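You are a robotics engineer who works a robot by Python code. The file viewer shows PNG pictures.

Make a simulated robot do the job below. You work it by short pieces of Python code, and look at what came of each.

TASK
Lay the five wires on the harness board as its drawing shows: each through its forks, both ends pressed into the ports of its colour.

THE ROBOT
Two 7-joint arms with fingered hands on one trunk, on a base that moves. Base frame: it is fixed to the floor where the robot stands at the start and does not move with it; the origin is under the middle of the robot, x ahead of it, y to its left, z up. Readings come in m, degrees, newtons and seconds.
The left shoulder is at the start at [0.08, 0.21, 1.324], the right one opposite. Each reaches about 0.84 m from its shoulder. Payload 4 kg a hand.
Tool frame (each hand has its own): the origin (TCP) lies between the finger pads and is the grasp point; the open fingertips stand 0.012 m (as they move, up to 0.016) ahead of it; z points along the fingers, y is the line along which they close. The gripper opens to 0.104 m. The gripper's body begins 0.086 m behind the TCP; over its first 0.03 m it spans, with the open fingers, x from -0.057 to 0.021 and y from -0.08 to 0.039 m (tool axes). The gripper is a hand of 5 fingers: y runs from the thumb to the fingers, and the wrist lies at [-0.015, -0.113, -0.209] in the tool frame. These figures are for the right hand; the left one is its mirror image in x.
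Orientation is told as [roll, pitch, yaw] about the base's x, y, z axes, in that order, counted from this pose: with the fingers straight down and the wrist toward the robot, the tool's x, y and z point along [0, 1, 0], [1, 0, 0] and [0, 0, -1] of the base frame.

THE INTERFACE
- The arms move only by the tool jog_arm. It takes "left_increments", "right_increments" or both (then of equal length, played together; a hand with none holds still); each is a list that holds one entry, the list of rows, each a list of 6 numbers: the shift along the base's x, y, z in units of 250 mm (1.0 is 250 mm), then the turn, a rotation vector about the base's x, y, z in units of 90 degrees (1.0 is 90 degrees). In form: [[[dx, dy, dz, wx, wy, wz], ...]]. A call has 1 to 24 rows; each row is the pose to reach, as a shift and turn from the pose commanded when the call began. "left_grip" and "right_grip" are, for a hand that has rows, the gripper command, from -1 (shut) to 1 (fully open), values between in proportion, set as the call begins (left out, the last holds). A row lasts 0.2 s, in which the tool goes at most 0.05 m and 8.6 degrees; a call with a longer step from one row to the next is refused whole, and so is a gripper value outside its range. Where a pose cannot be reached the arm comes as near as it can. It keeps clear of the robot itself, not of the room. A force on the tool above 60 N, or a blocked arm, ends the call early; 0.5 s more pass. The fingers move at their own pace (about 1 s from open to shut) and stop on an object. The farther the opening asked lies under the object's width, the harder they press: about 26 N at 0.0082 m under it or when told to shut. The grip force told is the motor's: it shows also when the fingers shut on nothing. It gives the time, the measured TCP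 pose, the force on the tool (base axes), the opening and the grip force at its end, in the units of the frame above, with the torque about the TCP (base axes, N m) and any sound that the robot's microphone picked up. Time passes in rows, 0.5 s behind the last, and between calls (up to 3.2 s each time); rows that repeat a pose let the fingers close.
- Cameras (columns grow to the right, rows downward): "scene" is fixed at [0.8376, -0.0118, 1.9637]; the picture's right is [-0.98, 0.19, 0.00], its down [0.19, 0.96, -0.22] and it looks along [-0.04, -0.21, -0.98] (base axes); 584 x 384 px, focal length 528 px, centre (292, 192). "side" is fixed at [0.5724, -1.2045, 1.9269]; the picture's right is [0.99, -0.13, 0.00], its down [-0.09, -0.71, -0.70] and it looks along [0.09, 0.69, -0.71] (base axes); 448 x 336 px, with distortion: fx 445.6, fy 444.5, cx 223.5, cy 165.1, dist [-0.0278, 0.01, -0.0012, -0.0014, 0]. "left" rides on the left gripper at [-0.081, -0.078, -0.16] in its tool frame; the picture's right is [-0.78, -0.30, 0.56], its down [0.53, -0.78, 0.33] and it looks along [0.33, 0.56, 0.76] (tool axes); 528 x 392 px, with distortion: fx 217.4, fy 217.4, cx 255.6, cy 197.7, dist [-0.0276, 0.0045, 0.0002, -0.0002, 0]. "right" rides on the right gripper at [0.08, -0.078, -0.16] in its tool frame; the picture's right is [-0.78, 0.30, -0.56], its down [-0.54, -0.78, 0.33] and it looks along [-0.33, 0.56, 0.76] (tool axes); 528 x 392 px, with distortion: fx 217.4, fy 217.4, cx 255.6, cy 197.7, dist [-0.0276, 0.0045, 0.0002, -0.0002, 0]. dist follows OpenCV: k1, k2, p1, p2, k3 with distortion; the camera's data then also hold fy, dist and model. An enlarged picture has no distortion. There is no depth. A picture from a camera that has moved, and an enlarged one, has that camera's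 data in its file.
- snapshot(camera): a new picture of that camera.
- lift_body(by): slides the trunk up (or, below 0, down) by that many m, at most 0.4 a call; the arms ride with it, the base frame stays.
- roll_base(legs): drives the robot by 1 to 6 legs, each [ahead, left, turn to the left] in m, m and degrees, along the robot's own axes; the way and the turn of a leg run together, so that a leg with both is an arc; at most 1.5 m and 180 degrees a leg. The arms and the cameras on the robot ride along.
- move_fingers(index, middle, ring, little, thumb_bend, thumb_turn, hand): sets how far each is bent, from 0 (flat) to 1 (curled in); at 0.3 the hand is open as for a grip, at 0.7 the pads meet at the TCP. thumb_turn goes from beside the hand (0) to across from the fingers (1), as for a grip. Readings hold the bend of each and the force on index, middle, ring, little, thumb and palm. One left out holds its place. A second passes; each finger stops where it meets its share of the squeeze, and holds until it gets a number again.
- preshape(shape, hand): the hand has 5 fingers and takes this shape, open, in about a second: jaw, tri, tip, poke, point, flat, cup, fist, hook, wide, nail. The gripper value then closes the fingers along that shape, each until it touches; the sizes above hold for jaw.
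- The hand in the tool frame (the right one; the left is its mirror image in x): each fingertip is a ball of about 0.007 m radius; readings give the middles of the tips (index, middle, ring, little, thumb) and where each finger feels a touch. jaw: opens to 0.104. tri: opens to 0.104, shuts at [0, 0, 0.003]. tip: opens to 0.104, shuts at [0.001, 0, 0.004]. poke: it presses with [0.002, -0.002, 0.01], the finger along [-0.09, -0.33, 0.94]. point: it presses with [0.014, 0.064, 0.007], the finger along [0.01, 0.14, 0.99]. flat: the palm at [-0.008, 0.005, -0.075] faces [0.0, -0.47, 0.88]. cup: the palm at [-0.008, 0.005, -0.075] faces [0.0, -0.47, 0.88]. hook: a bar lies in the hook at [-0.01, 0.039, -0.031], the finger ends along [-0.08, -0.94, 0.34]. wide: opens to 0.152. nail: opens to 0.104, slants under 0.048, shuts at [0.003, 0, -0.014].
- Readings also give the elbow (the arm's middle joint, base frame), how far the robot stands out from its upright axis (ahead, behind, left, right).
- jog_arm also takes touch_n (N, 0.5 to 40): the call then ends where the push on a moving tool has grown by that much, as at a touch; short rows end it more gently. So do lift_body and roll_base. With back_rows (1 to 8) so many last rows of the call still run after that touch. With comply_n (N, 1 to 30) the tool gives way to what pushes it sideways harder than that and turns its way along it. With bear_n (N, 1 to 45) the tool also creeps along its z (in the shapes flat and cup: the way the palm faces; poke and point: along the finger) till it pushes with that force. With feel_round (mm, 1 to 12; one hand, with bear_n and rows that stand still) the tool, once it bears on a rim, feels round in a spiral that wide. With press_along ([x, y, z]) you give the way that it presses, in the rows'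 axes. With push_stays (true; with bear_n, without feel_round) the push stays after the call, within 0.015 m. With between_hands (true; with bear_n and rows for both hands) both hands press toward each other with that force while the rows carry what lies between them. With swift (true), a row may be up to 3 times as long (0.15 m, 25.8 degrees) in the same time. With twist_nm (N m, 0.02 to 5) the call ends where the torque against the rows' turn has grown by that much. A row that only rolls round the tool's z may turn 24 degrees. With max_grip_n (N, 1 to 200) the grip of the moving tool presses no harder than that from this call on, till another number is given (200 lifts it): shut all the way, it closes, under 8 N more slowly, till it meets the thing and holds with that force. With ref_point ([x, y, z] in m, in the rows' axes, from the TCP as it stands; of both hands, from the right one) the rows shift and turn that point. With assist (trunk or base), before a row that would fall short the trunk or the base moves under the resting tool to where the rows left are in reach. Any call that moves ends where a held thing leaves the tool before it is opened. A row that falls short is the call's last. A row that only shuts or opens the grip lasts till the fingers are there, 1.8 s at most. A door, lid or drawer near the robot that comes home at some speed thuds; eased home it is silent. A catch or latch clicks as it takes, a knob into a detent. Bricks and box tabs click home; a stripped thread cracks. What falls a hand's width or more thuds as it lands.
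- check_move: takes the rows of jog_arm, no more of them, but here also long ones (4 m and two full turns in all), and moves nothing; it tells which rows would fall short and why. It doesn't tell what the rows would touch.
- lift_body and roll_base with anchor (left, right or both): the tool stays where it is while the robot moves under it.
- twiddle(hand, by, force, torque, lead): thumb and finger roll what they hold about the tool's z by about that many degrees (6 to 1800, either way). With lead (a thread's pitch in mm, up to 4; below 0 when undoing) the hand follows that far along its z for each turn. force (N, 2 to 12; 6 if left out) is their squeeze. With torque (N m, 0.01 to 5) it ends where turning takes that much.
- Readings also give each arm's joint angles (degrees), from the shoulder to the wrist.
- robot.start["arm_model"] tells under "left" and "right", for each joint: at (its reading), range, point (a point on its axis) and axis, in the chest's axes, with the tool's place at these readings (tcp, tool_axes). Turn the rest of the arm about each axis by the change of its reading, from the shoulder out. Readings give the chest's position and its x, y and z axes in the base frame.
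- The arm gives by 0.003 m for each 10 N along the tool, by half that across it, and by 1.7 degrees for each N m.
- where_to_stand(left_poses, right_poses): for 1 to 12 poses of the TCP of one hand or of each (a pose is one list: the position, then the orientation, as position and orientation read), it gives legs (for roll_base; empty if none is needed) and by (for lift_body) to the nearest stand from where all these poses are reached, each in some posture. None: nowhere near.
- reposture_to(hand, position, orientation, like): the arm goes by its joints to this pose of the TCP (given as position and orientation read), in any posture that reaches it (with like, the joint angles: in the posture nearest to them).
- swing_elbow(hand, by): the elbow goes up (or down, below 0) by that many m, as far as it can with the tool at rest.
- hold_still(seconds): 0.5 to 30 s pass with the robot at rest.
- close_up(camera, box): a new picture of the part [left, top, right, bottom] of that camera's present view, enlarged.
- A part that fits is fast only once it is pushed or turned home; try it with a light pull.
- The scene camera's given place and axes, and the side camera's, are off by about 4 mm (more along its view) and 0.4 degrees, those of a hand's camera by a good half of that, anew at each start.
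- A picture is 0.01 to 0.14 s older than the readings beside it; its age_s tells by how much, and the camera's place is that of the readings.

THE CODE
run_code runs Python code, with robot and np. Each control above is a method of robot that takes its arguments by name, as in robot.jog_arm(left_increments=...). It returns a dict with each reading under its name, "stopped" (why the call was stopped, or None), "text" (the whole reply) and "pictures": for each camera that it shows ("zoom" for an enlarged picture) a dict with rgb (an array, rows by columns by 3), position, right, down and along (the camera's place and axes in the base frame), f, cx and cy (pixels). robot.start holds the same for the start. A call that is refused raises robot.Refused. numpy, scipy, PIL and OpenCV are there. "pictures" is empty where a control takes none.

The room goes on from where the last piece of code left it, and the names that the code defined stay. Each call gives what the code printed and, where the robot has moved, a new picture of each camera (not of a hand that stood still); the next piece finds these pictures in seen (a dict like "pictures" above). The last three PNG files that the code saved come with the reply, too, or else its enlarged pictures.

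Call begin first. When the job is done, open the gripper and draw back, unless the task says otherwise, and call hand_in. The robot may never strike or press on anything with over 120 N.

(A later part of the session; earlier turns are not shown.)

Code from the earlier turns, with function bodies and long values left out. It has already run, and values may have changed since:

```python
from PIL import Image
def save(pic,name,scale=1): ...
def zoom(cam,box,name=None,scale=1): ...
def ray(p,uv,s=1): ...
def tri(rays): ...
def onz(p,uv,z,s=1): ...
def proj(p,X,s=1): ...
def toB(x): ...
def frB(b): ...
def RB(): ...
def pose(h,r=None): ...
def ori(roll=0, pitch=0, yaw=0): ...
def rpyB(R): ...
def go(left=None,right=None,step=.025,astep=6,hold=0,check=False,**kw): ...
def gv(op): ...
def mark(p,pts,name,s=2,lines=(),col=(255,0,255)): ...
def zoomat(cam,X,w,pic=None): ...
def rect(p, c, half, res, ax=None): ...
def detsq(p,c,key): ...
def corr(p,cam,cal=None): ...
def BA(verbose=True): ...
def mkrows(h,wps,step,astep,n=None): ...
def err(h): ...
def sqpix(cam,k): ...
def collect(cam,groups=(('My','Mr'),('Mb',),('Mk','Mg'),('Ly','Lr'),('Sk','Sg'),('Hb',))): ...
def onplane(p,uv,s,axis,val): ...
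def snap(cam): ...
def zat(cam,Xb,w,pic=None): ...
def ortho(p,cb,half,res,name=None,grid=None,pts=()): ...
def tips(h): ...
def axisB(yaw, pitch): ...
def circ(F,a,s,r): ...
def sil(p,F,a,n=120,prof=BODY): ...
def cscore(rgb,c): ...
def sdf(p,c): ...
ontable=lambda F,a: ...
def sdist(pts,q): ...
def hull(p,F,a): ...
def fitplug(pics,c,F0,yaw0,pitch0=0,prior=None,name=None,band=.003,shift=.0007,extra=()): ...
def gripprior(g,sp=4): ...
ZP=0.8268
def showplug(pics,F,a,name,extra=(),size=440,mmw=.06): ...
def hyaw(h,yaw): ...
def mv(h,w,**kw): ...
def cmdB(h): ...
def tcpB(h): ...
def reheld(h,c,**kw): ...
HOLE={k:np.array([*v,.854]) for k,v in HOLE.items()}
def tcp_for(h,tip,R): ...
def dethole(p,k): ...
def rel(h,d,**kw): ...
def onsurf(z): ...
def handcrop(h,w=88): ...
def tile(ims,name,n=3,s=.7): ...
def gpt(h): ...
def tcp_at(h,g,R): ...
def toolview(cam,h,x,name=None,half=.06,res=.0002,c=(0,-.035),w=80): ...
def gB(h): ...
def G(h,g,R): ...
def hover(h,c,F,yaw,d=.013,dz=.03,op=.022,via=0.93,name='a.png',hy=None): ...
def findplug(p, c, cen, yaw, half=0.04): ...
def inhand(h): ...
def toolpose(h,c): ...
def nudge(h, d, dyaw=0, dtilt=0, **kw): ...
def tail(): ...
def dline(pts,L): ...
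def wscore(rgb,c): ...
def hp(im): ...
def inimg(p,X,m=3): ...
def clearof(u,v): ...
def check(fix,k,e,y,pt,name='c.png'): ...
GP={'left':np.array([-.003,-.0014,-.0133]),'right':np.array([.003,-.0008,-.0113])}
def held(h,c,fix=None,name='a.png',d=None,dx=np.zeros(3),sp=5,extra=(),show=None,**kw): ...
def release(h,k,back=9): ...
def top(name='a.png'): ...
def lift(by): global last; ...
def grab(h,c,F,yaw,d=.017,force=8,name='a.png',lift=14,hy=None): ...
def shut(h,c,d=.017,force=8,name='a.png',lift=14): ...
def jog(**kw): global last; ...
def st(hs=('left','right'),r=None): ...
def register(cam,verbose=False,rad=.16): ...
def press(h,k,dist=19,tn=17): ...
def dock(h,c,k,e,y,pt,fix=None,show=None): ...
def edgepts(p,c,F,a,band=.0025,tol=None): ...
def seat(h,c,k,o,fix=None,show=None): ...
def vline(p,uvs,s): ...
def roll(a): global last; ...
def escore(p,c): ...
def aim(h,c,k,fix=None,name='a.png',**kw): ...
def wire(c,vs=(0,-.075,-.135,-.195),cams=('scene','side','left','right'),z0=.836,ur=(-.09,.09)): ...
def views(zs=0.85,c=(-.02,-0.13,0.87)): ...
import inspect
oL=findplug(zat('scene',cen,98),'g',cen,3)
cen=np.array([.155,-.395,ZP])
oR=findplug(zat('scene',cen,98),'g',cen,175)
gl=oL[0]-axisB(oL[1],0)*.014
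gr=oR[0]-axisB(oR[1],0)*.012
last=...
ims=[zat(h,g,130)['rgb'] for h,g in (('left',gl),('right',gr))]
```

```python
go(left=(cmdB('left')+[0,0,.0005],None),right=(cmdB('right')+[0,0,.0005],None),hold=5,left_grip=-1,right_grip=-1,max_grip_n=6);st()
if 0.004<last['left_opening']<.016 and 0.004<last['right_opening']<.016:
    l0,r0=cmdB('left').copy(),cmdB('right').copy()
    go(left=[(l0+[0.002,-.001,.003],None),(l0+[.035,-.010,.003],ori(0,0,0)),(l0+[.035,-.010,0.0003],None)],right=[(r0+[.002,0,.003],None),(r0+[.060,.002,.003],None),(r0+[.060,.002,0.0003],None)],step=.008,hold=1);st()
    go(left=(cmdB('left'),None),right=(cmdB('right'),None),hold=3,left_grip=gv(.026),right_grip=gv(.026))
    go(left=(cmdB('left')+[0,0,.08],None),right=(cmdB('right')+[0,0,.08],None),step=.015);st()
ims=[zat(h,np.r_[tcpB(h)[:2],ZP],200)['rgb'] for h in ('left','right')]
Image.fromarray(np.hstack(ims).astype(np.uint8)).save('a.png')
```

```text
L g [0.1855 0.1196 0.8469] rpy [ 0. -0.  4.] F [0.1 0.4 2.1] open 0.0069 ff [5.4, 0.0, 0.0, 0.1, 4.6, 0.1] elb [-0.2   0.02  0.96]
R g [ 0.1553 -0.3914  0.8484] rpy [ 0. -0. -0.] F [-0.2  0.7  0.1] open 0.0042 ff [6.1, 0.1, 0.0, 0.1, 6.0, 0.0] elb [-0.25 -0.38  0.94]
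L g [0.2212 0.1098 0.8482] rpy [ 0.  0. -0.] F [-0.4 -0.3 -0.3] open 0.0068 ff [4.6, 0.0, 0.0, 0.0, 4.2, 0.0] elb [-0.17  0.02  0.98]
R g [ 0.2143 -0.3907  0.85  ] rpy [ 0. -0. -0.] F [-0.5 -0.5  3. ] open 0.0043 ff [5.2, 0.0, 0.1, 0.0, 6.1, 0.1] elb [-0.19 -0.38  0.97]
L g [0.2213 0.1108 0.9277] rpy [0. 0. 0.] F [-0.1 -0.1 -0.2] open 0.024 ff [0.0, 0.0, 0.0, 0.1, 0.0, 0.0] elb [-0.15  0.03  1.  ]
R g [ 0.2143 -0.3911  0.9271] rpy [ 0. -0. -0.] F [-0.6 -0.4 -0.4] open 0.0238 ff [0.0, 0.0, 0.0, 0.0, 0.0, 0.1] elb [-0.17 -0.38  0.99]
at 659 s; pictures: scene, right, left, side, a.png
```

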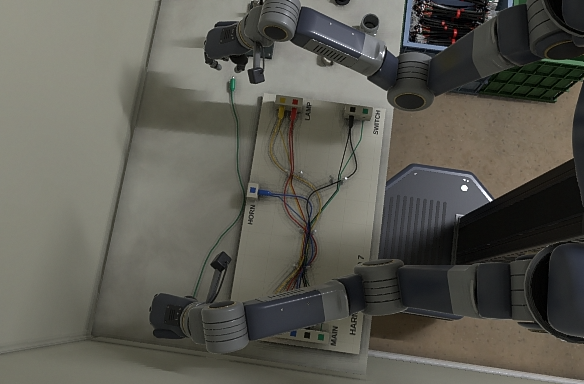

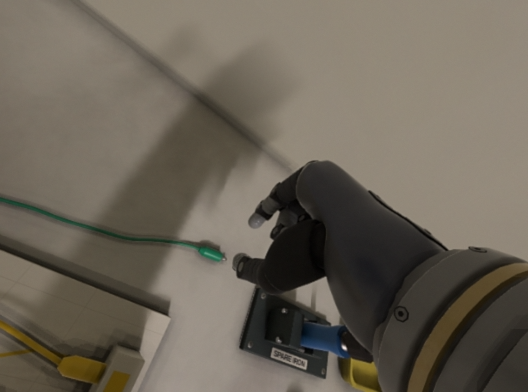

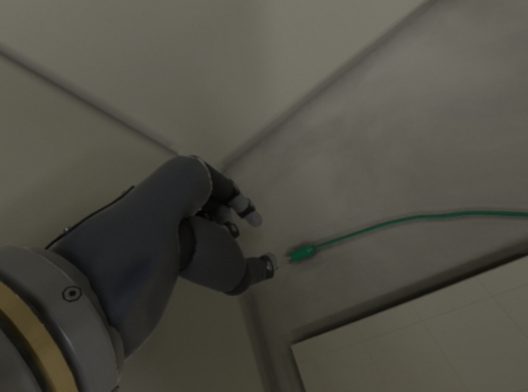

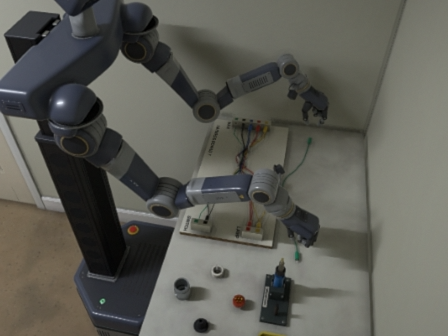

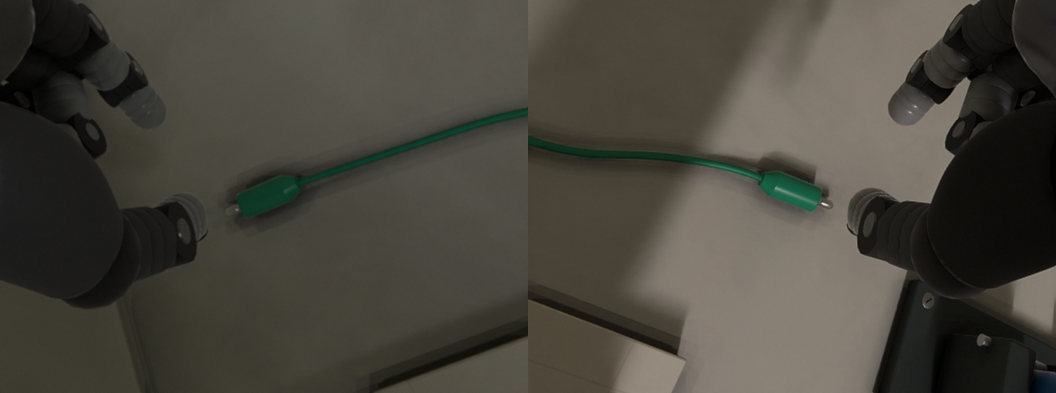

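```python
for h in ('left','right'):
    last=robot.preshape(shape='nail',hand=h)
cen=np.array([.221,.113,ZP]);oL=findplug(zat('left',cen,110),'g',cen,-3);print(oL)
cen=np.array([.214,-.392,ZP]);oR=findplug(zat('right',cen,110),'g',cen,185);print(oR)
oL=hover('left','g',oL[0],oL[1],d=.017,via=.91,dz=.035,name='a.png')
oR=hover('right','g',oR[0],oR[1],d=.017,via=.91,dz=.035,name='b.png')
```

```text
(array([0.2218, 0.1231, 0.8268]), np.float64(-5.1), np.float64(0.0), 71, array([], dtype=float64))
(array([ 0.2173, -0.4041,  0.8268]), np.float64(-173.5), np.float64(-0.0), 72, array([], dtype=float64))
L g [0.2187 0.1075 0.8608] rpy [ 0. -0. -5.] F [-0.8 -0.3 -0.3] open 0.0217 ff [0.0, 0.1, 0.1, 0.0, 0.0, 0.1] elb [-0.17  0.03  0.99]
(array([0.2199, 0.1243, 0.8268]), np.float64(-3.8), np.float64(0.0), 53, array([], dtype=float64))
R g [ 0.2168 -0.3877  0.8615] rpy [-0. -0.  6.] F [-0.5  0.6 -0.6] open 0.0232 ff [0.0, 0.1, 0.0, 0.1, 0.0, 0.0] elb [-0.18 -0.39  0.98]
(array([ 0.215 , -0.4042,  0.8268]), np.float64(-172.9), np.float64(0.0), 50, array([], dtype=float64))
at 672 s; pictures: scene, right, left, side, a.png, b.png
```

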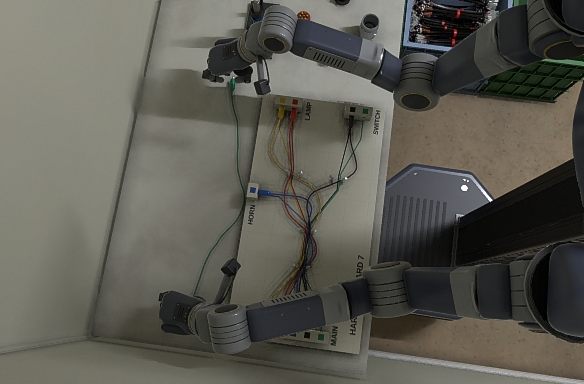

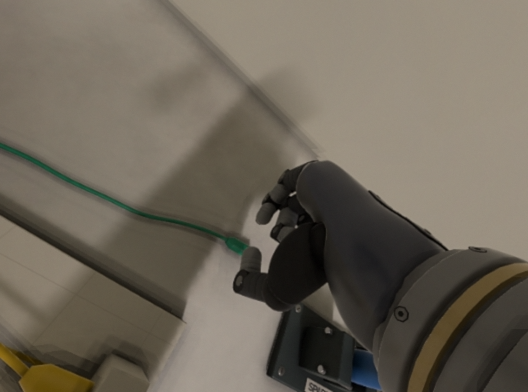

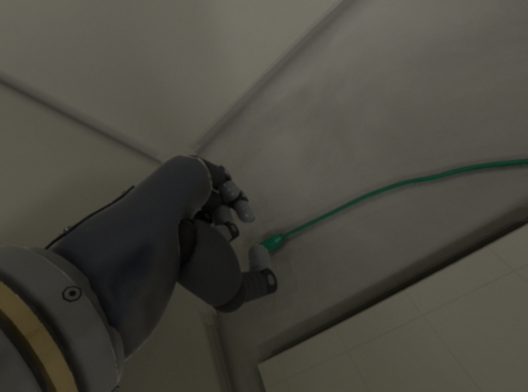

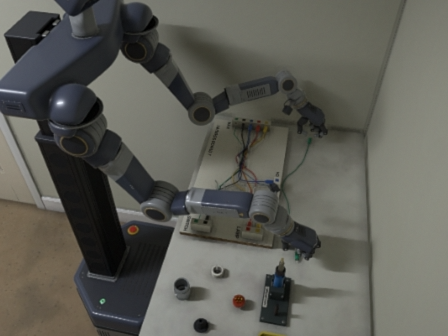

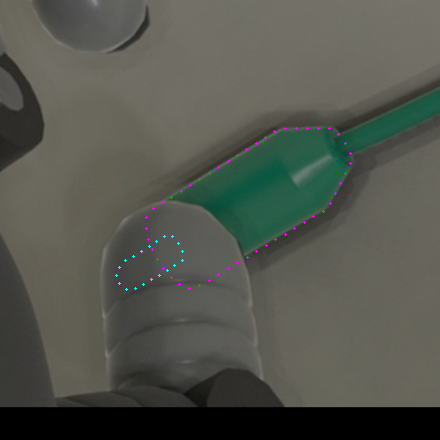

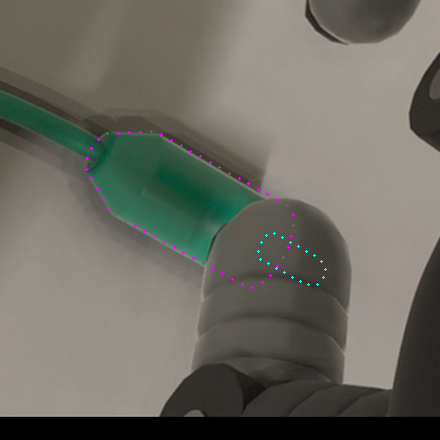

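```python
print(grab('left','g',oL[0],oL[1],name='a.png'))
print(grab('right','g',oR[0],oR[1],name='b.png'))
```

```text
L g [0.2199 0.1062 0.8274] rpy [ 0.  0. -4.] F [0.6 0.3 1.9] open 0.0221 ff [1.6, 0.1, 0.0, 0.0, 0.1, 0.1] elb [-0.17  0.03  0.98]
{'stopped': 'stopped in row 10 (left hand): the force'}
tips above plug centre mm 0.6
offset tool mm [2.1 1.9 1. ] dyaw -1.4 n 82
offset tool mm [ 0.8 -0.9  1. ] dyaw -1.2 n 80
L g [0.2208 0.1077 0.8406] rpy [ 0. -0. -4.] F [ 0.1  0.1 -0.6] open 0.0069 ff [6.8, 0.0, 0.1, 0.1, 6.8, 0.1] elb [-0.17  0.03  0.98]
[[-0.0037, 0.0049, -0.0134], None, None, None, [-0.0029, -0.0071, -0.0148]]
held left F [0.2221 0.1255 0.8383] yaw -9.4 pitch -0.2 n 72 [] tool F [ 13.2  -0.5 -12.9] tip [ 23.    0.4 -12.8] tcp-cmd [-0.6  2.5 -1.7]
True
R g [ 0.2122 -0.3868  0.8284] rpy [-0.  0.  7.] F [-0.1  0.2  1. ] open 0.0227 ff [1.2, 0.0, 0.1, 0.0, 0.0, 0.1] elb [-0.19 -0.39  0.97]
{'stopped': 'stopped in row 10 (right hand): the forc'}
tips above plug centre mm 1.6
offset tool mm [-2.5  2.6  1. ] dyaw 0.2 n 105
offset tool mm [ 1.  -1.1  1. ] dyaw 0.2 n 97
R g [ 0.216  -0.3897  0.8382] rpy [0. 0. 7.] F [-0.4  0.3 -0.1] open 0.0069 ff [6.1, 0.0, 0.0, 0.0, 6.0, 0.1] elb [-0.19 -0.39  0.97]
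[[0.0035, 0.0046, -0.014], None, None, None, [0.0027, -0.0064, -0.0151]]
held right F [ 0.219  -0.4053  0.8362] yaw -170.9 pitch -0.1 n 87 [] tool F [-12.5  -0.4 -11.2] tip [-22.2   0.  -11.1] tcp-cmd [ 0.1 -0.2 -1. ]
True
at 691 s; pictures: scene, right, left, side, a.png, b.png
```

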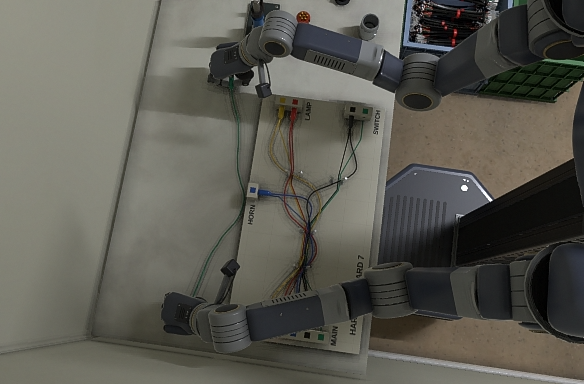

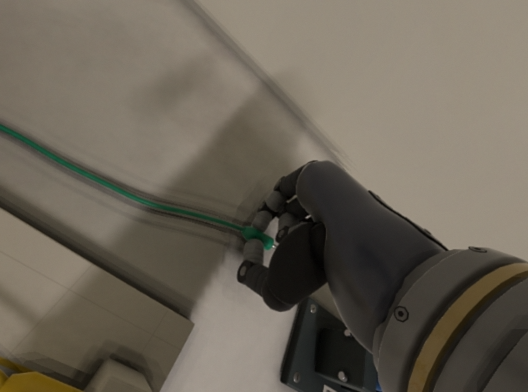

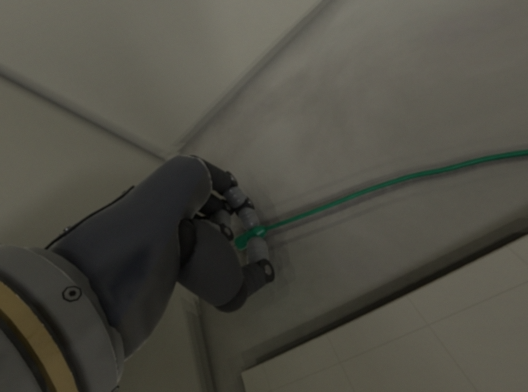

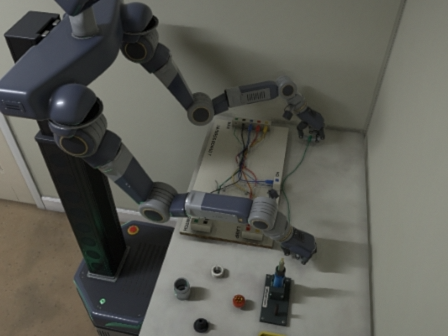

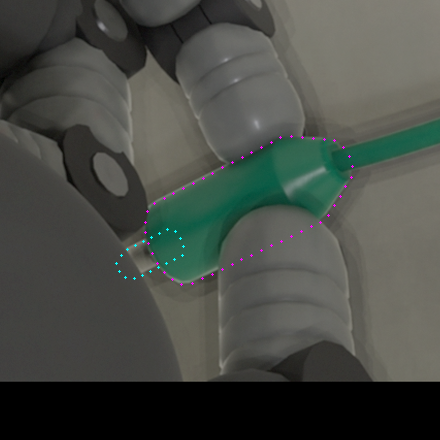

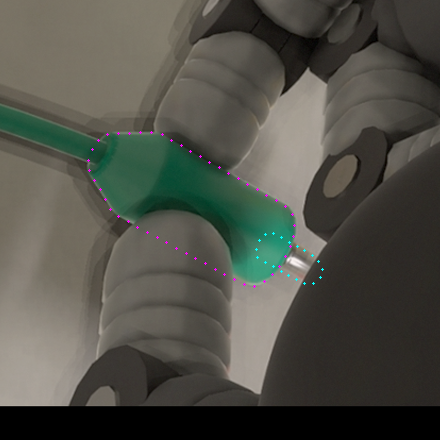

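```python
go(left=[G('left',(.22,.106,.87),ori(0,0,-2)),G('left',(.21,.104,.99),ori(0,0,0))],right=[G('right',(.216,-.39,.87),ori(0,0,4)),G('right',(.21,-.392,.99),ori(0,0,0))],step=.015,hold=1);st()
go(left=[G('left',(.08,.098,.99),ori(0,0,0)),G('left',(0,.085,.99),ori(0,0,0))],right=[G('right',(.08,-.398,.99),ori(0,0,0)),G('right',(0,-.411,.99),ori(0,0,0))],step=.015,hold=4);st()
wire('g',vs=(0,-.075,-.135,-.195),z0=.86)
```

```text
L g [0.209  0.1052 0.9875] rpy [ 0.  0. -0.] F [ 0.2 -0.3  0.7] open 0.0063 ff [6.5, 0.1, 0.0, 0.1, 6.4, 0.0] elb [-0.13  0.03  1.01]
R g [ 0.2083 -0.3927  0.9886] rpy [-0. -0.  0.] F [-0.3 -0.2  0.4] open 0.0072 ff [7.1, 0.1, 0.1, 0.0, 7.0, 0.0] elb [-0.15 -0.38  1.01]
L g [-0.0004  0.0846  0.9884] rpy [ 0.  0. -0.] F [ 0.3 -0.3  0.1] open 0.0069 ff [6.5, 0.0, 0.0, 0.0, 6.5, 0.0] elb [-0.26  0.02  0.94]
R g [ 0.0003 -0.4115  0.9899] rpy [-0. -0.  0.] F [ 0.3 -0.4 -0.1] open 0.0072 ff [7.2, 0.0, 0.1, 0.0, 7.1, 0.1] elb [-0.28 -0.39  0.93]
v 0: u -3 h 123 {'scene': 0.5, 'side': 1.0, 'left': 1.0}
v -75: u -5 h 93 {'scene': 0.5, 'side': 1.0, 'left': 1.0}
v -135: u -15 h 30 {'scene': 1.0, 'side': 1.0, 'left': 0.0}
v -195: u -8 h 39 {'scene': 1.0, 'side': 1.0, 'right': 0.0}
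at 698 s; pictures: scene, right, left, side, 2343_zoom.png, 2344_zoom.png, 2345_zoom.png
```

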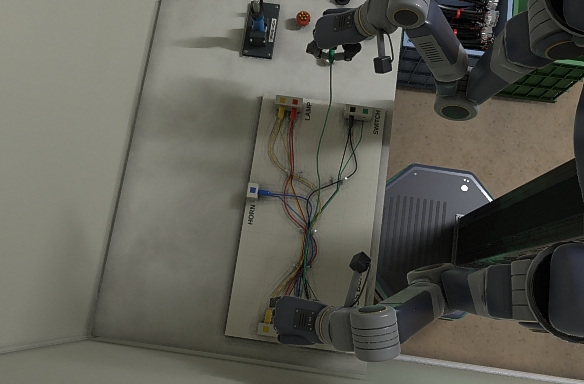

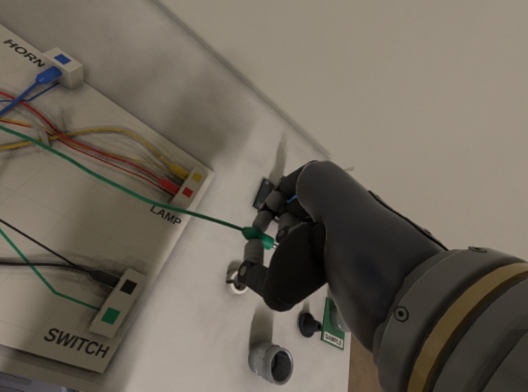

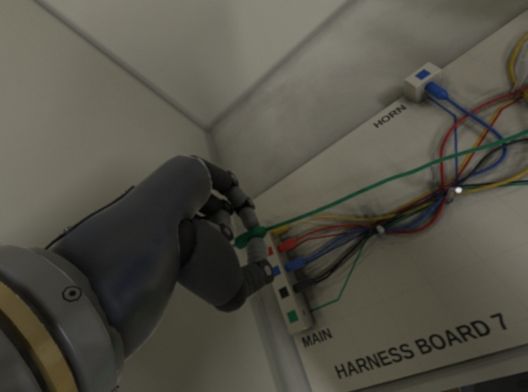

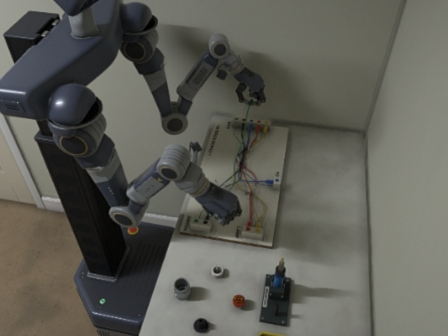

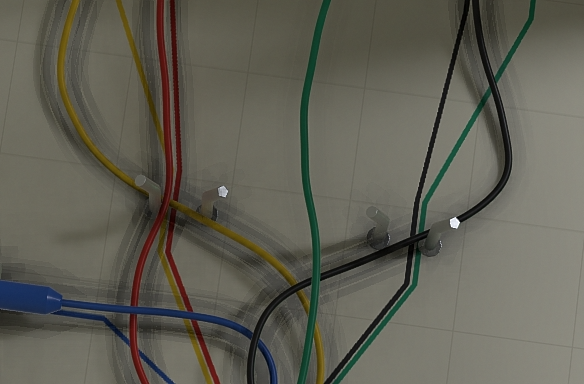

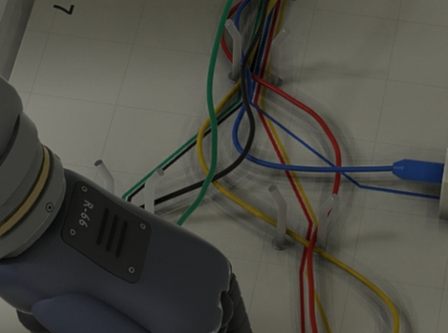

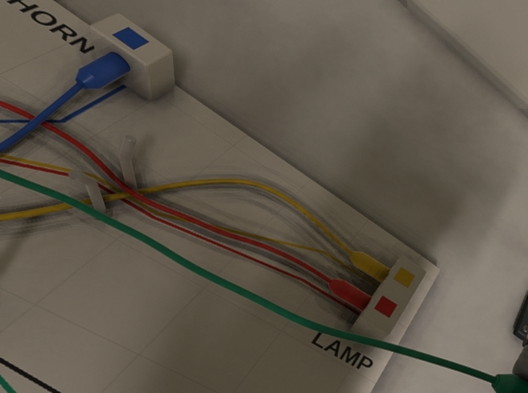

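```python
go(left=G('left',(0.003,.085,.945),ori(0,0,0)),right=G('right',(0.005,-.411,.965),ori(0,0,0)),step=.008,hold=4);st()
wire('g',vs=(0,-.075),z0=.87,cams=('scene','side','left'))
z=zat('left',(0,-.04,.87),170);a=z['rgb']
z=zat('scene',(0,-.04,.87),100);b=z['rgb']
Image.fromarray(np.hstack([a[:384],b]).astype(np.uint8)).save('a.png')
```

```text
L g [0.0011 0.0851 0.9435] rpy [ 0.  0. -0.] F [-0.8 -1.2  0.3] open 0.0071 ff [6.7, 0.0, 0.0, 0.0, 6.7, 0.1] elb [-0.31  0.01  0.93]
R g [ 0.0049 -0.4102  0.9652] rpy [-0. -0.  0.] F [-0.6 -0.  -0.9] open 0.0072 ff [7.1, 0.0, 0.0, 0.0, 7.1, 0.0] elb [-0.3  -0.4   0.93]
v 0: u 2 h 80 {'scene': 1.0, 'side': 1.0, 'left': 1.0}
v -75: u 0 h 55 {'scene': 1.0, 'side': 0.5, 'left': 1.0}
at 701 s; pictures: scene, right, left, side, a.png
```

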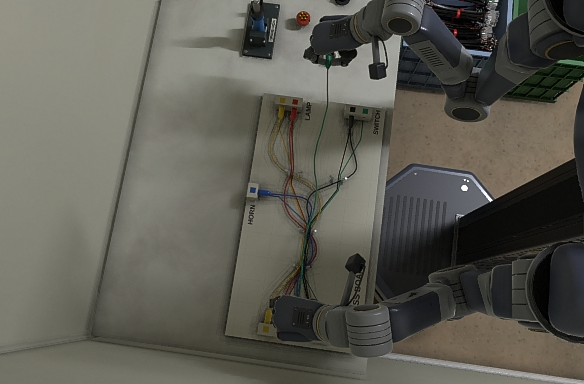

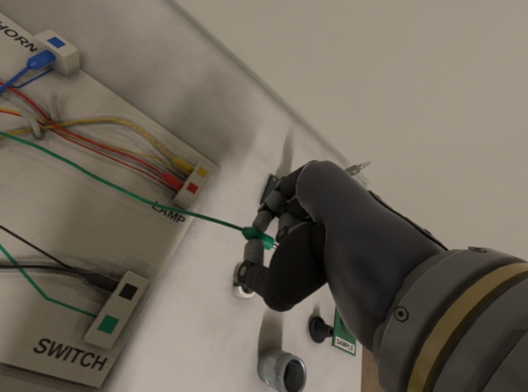

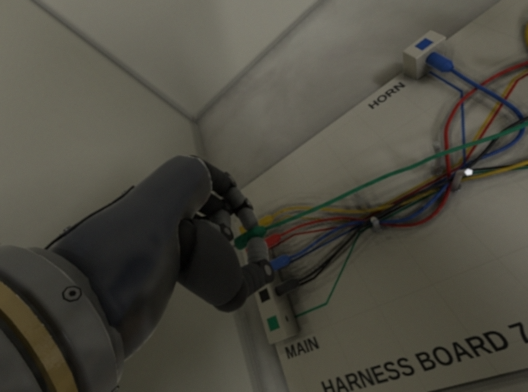

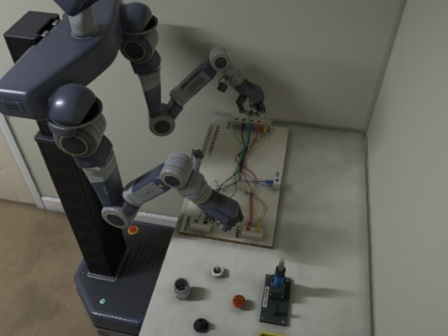

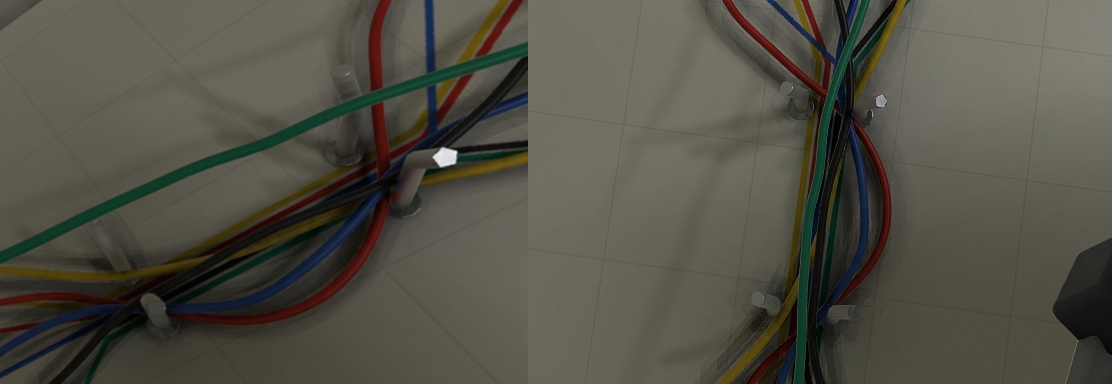

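```python
go(left=[G('left',(0.004,.08,.905),ori(0,-10,0)),G('left',(0.002,.078,.875),ori(0,-27,0))],right=[G('right',(0.006,-.413,.95),ori(0,0,0)),G('right',(0.006,-.413,.93),ori(0,0,0))],step=.006,astep=3,hold=3);st()
wire('g',vs=(0,-.075),z0=.84,cams=('scene','side','left'))
z=zat('left',(0,-.04,.85),220);a=z['rgb']
z=zat('scene',(0,-.04,.86),100);b=z['rgb']
Image.fromarray(np.hstack([a[:384],b]).astype(np.uint8)).save('a.png')
```

```text
L g [0.002  0.0785 0.8749] rpy [ -0. -27.  -0.] F [ 0.1 -0.1 -1.2] open 0.0064 ff [6.4, 0.0, 0.0, 0.1, 6.5, 0.1] elb [-0.47  0.01  0.95]
R g [ 0.0064 -0.4146  0.9288] rpy [-0. -0.  0.] F [ 1.1  0.4 -0.3] open 0.0072 ff [6.2, 0.1, 0.0, 0.0, 5.9, 0.1] elb [-0.33 -0.4   0.92]
v 0: u 5 h 29 {'scene': 1.0, 'side': 1.0, 'left': 0.0}
v -75: u 5 h 12 {'scene': 1.0, 'side': 1.0, 'left': 1.0}
at 704 s; pictures: scene, right, left, side, a.png
```

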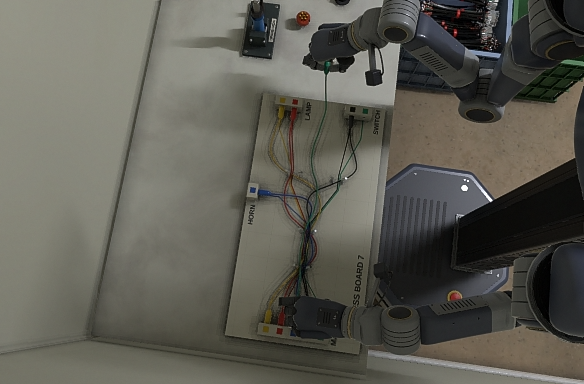

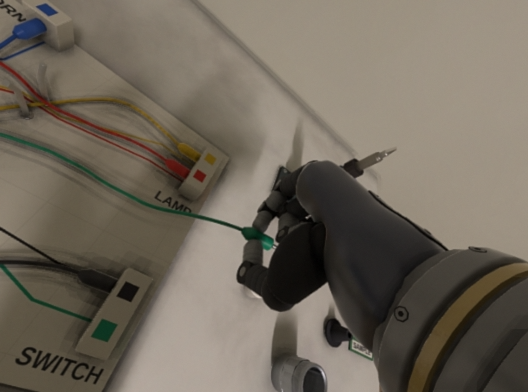

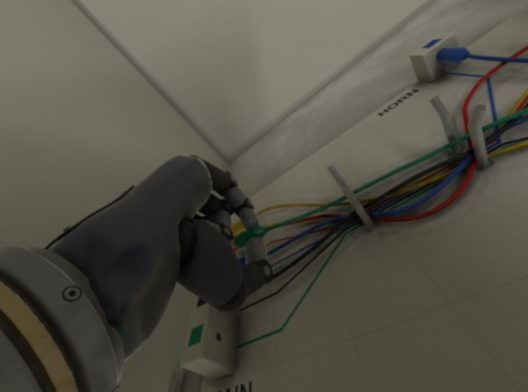

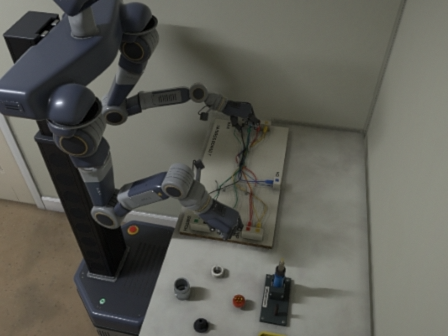

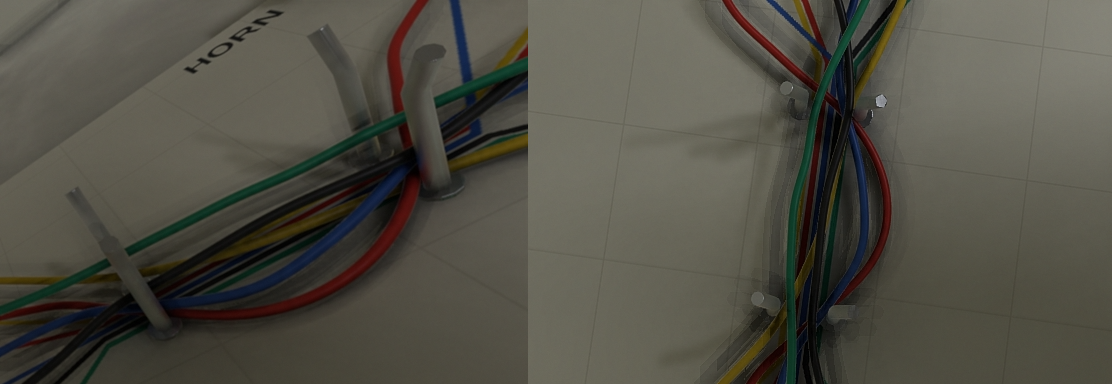

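```python
R=ori(0,-27,3);t=tcp_for('left',HOLE['Mg']+[0,-.012,.004],R);print(t,cmdB('left'))
go(left=[(t+[.03,-.008,.012],R),(t+[0.004,-.004,.008],R),(t,R)],right=[G('right',(0.006,-.405,.925),ori(0,0,0)),G('right',(0.006,-.385,.92),ori(0,0,0)),G('right',(0.006,-.375,.92),ori(0,0,0))],step=.005,astep=3,hold=2,touch_n=5);st()
e,y,pt=aim('left','g','Mg',None,show='side')
wire('g',vs=(0,-.075),z0=.838,cams=('scene','side','left'))
```

```text
[-0.0493  0.0904  0.8464] [0.009  0.081  0.8623]
L g [-0.0566  0.0873  0.8569] rpy [  0. -27.   3.] F [ 0.7 -0.7  0.4] open 0.0063 ff [6.3, 0.0, 0.0, 0.0, 6.3, 0.0] elb [-0.54  0.01  0.99]
R g [ 0.005  -0.3736  0.9199] rpy [-0. -0.  0.] F [ 0.9  0.8 -0.7] open 0.0065 ff [5.6, 0.0, 0.0, 0.0, 5.7, 0.1] elb [-0.34 -0.4   0.92]
held left F [-0.0564  0.1027  0.8557] yaw -0.4 pitch 2.6 n 72 [] tool F [ 13.   -1.  -13.3] tip [ 22.8  -0.3 -13.4] tcp-cmd [ 0.5 -0.2 -2.2]
hole - tip mm [ 0.3 12.5 -2.1]
v 0: u -1 h 3 {'scene': 0.0, 'side': 1.0, 'left': 0.0}
v -75: u 7 h 13 {'scene': 1.0, 'side': 1.0, 'left': 1.0}
at 707 s; pictures: scene, right, left, side, a.png
```

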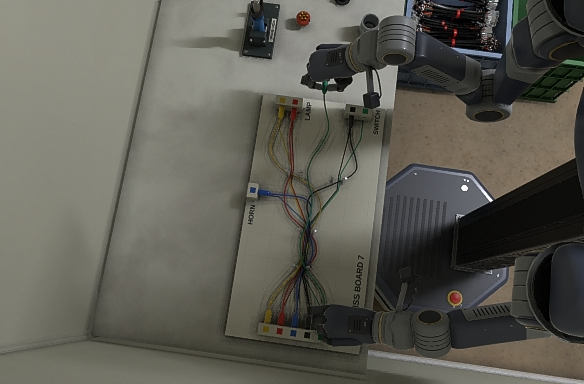

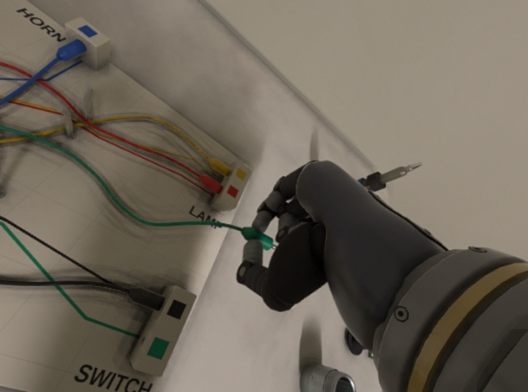

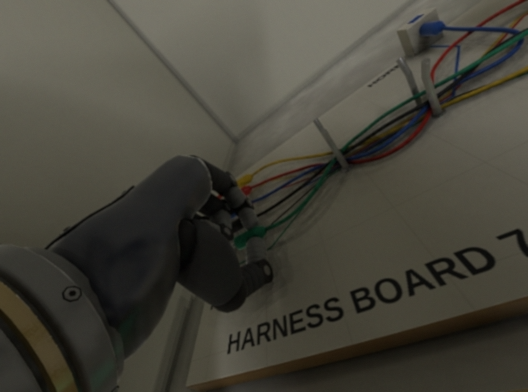

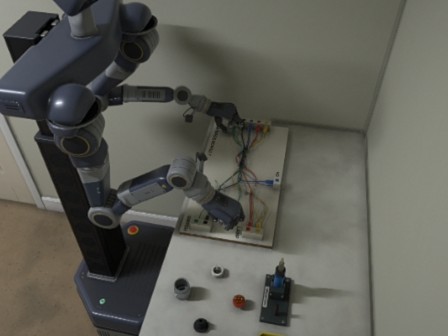

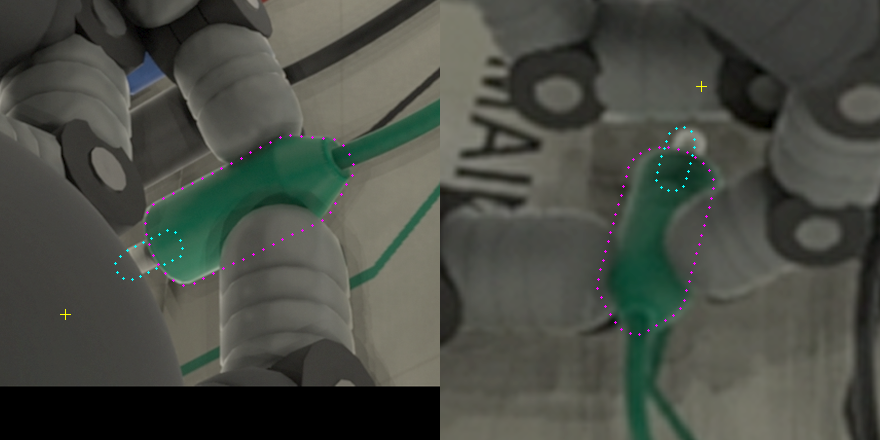

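```python
rel('right',(0,8,0),step=.004)
o=dock('left','g','Mg',e,y,pt,fix=None,show='side');print(o)
```

```text
held left F [-0.0553  0.113   0.8544] yaw -2.7 pitch -1.4 n 80 [] tool F [ 13.4  -0.4 -12.4] tip [ 23.1   0.5 -12. ] tcp-cmd [ 0.3  0.1 -1.3]
hole - tip mm [-1.1  2.2 -0.1]
held left F [-0.0555  0.1129  0.8541] yaw -2.5 pitch -1.3 n 79 [] tool F [ 13.3  -0.5 -12.4] tip [ 23.1   0.4 -12. ] tcp-cmd [ 0.8  0.1 -1.5]
hole - tip mm [-0.9  2.3  0.1]
held left F [-0.0566  0.1128  0.8547] yaw -2.4 pitch -1.2 n 81 [] tool F [ 13.3  -0.5 -12.4] tip [ 23.1   0.3 -12.1] tcp-cmd [ 0.3 -0.  -1. ]
hole - tip mm [ 0.2  2.4 -0.5]
L g [-0.0576  0.1018  0.8559] rpy [ -2. -27.   4.] F [ 0.2 -1.9 -0.3] open 0.0063 ff [6.7, 0.0, 0.0, 0.1, 6.4, 0.0] elb [-0.54  0.03  0.99]
{'stopped': 'stopped in row 8 (left hand): the force '}
held left F [-0.0564  0.1167  0.854 ] yaw -3.1 pitch -1.4 n 77 [] tool F [ 13.   -0.4 -12.3] tip [ 22.7   0.6 -11.9] tcp-cmd [ 0.9 -1.   0.5]
hole - tip mm [-0.2 -1.5  0.2]
(array([-0.0002, -0.0015,  0.0002]), np.float64(-3.1), np.float64(-1.4))
at 713 s; pictures: scene, right, left, side, a.png
```

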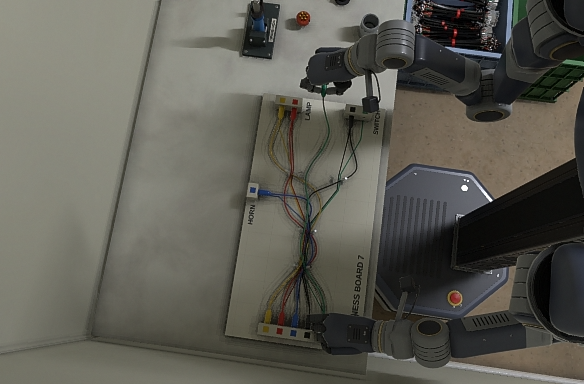

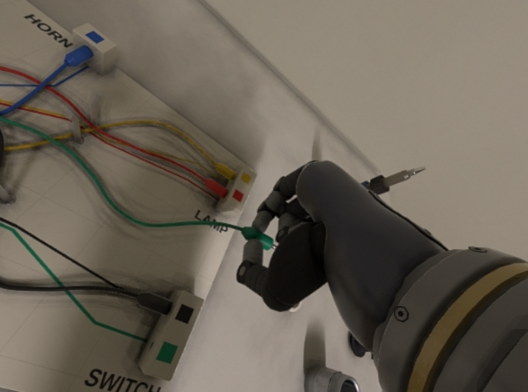

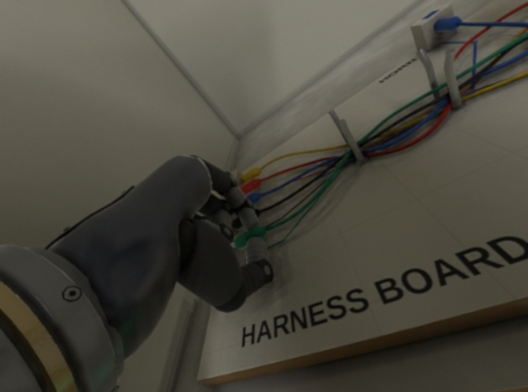

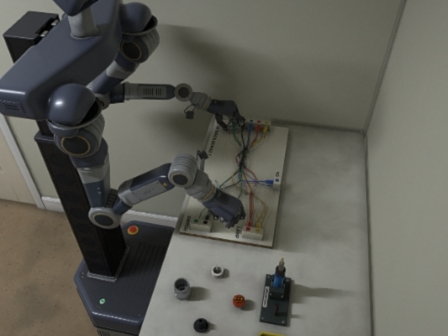

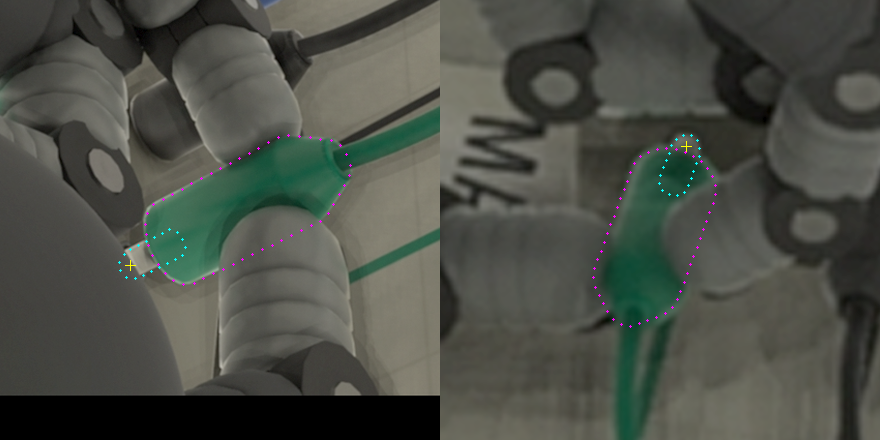

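```python
ok=seat('left','g','Mg',o,fix=None,show='side');print(ok)
```

```text
LAG left [-0.0507  0.1238  0.8431] [-0.0483  0.1137  0.8445]
L g [-0.0551  0.1107  0.8573] rpy [ -2. -27.   4.] F [  1.3 -16.3   1. ] open 0.0055 ff [19.2, 0.0, 0.0, 0.1, 17.3, 0.0] elb [-0.53  0.04  0.99]
{'heard': 'snap'}
held left F [-0.0558  0.1246  0.8541] yaw -1.6 pitch -1.8 n 77 [] tool F [ 10.5  -1.3 -12.5] tip [ 20.2  -0.6 -12.2] tcp-cmd [ 2.1 -9.7  0.7]
hole - tip mm [-0.5 -9.4  0.2]
True
at 718 s; pictures: scene, left, side, b.png
```

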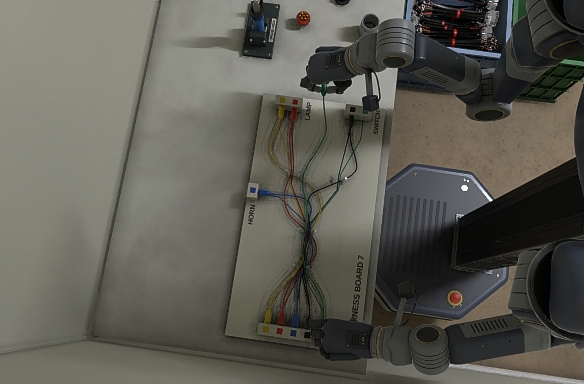

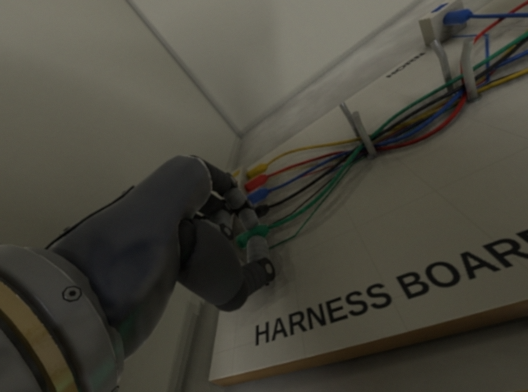

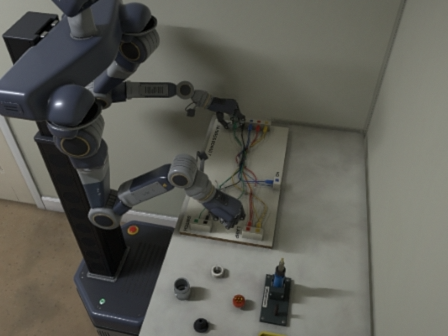

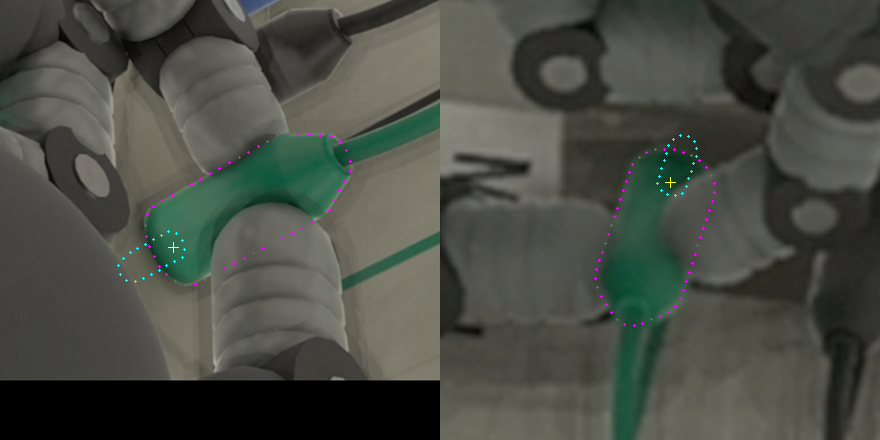

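```python
release('left','Mg',back=11)
mv('left',[G('left',(-.05,.085,.95),ori(0,-15,-5)),G('left',(-.02,.06,.97),ori(0,0,-22))],step=.015,hold=2);st()
wire('g',vs=(0,-.075,-.135,-.195),z0=.838,cams=('scene','side','left','right'))
views()
```

```text
axial -1.7
axial -0.2
axial 3.1
L g [-0.056   0.1073  0.8566] rpy [ -2. -27.   4.] F [-0.9 -0.6  2.1] open 0.0189 ff [0.0, 1.9, 0.1, 0.1, 0.0, 0.1] elb [-0.53  0.03  0.99]
L g [-0.0635  0.1065  0.9033] rpy [ -2. -27.   4.] F [-0.6  0.8 -0.3] open 0.0189 ff [0.0, 0.1, 0.0, 0.1, 0.0, 0.0] elb [-0.54  0.02  0.99]
L g [-0.0189  0.0603  0.9715] rpy [  0.   0. -22.] F [-0.4  0.3 -1.1] open 0.0189 ff [0.0, 0.0, 0.0, 0.0, 0.0, 0.1] elb [-0.26 -0.02  0.94]
R g [ 0.0047 -0.3673  0.9203] rpy [-0. -0.  0.] F [-0.2 -0.4 -0.1] open 0.0067 ff [7.1, 0.1, 0.1, 0.0, 6.9, 0.0] elb [-0.34 -0.4   0.92]
v 0: u -42 h 98 {'scene': 0.0, 'side': 1.0, 'left': 1.0}
v -75: u 7 h 6 {'scene': 1.0, 'side': 1.0, 'left': 1.0}
v -135: u 12 h 3 {'scene': 1.0, 'side': 1.0, 'left': 0.9, 'right': 0.0}
v -195: u 27 h 8 {'scene': 1.0, 'side': 1.0, 'left': 1.0, 'right': 1.0}
at 729 s; pictures: scene, left, side, a.png, b.png
```

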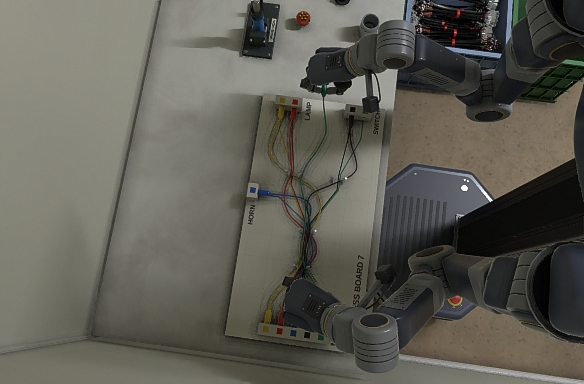

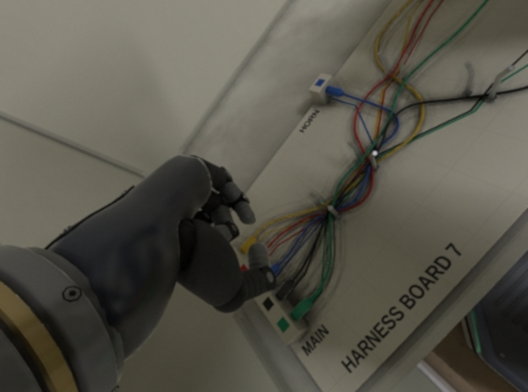

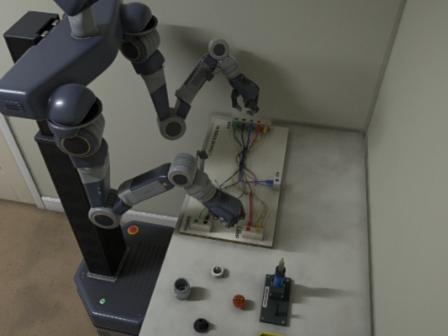

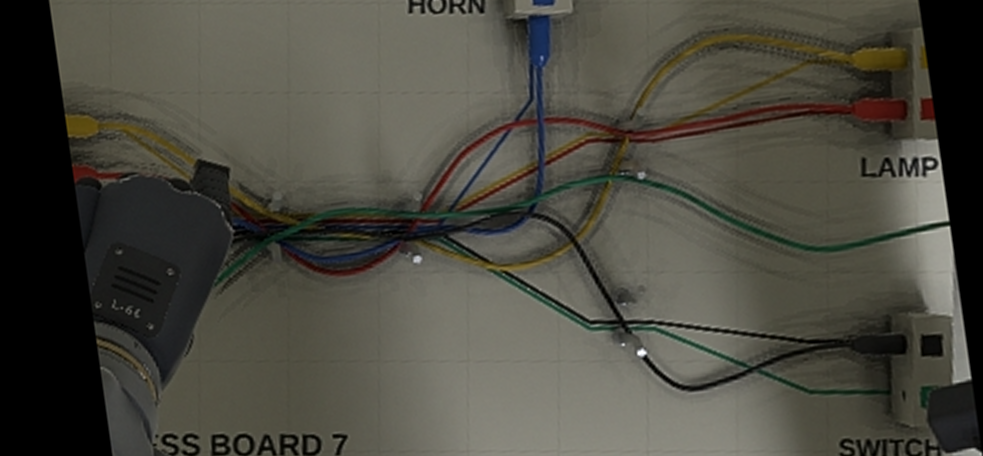

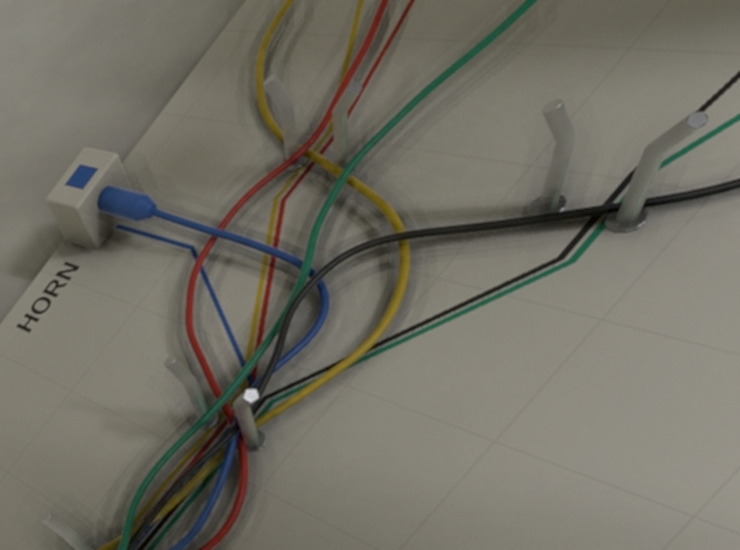

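```python
mv('right',[G('right',(0,-.364,.96),ori(0,0,0)),G('right',(-.003,-.335,1.01),ori(0,0,0)),G('right',(-.025,-.326,1.025),ori(0,-8,-4))],step=.008,hold=3);st(['right'])
wire('g',vs=(-.075,-.135,-.195),z0=.838,cams=('scene','side','left','right'))
views()
```

```text
R g [-0.0263 -0.3259  1.0239] rpy [-0. -8. -4.] F [ 0.6  0.1 -0.1] open 0.0066 ff [5.8, 0.1, 0.0, 0.0, 5.7, 0.0] elb [-0.29 -0.38  0.93]
v -75: u 0 h 10 {'scene': 1.0, 'side': 1.0, 'left': 1.0, 'right': 0.0}
v -135: u -3 h 25 {'scene': 1.0, 'side': 1.0, 'left': 1.0, 'right': 1.0}
v -195: u 2 h 64 {'scene': 1.0, 'side': 1.0, 'left': 0.8, 'right': 0.9}
at 733 s; pictures: scene, right, side, a.png, b.png
```

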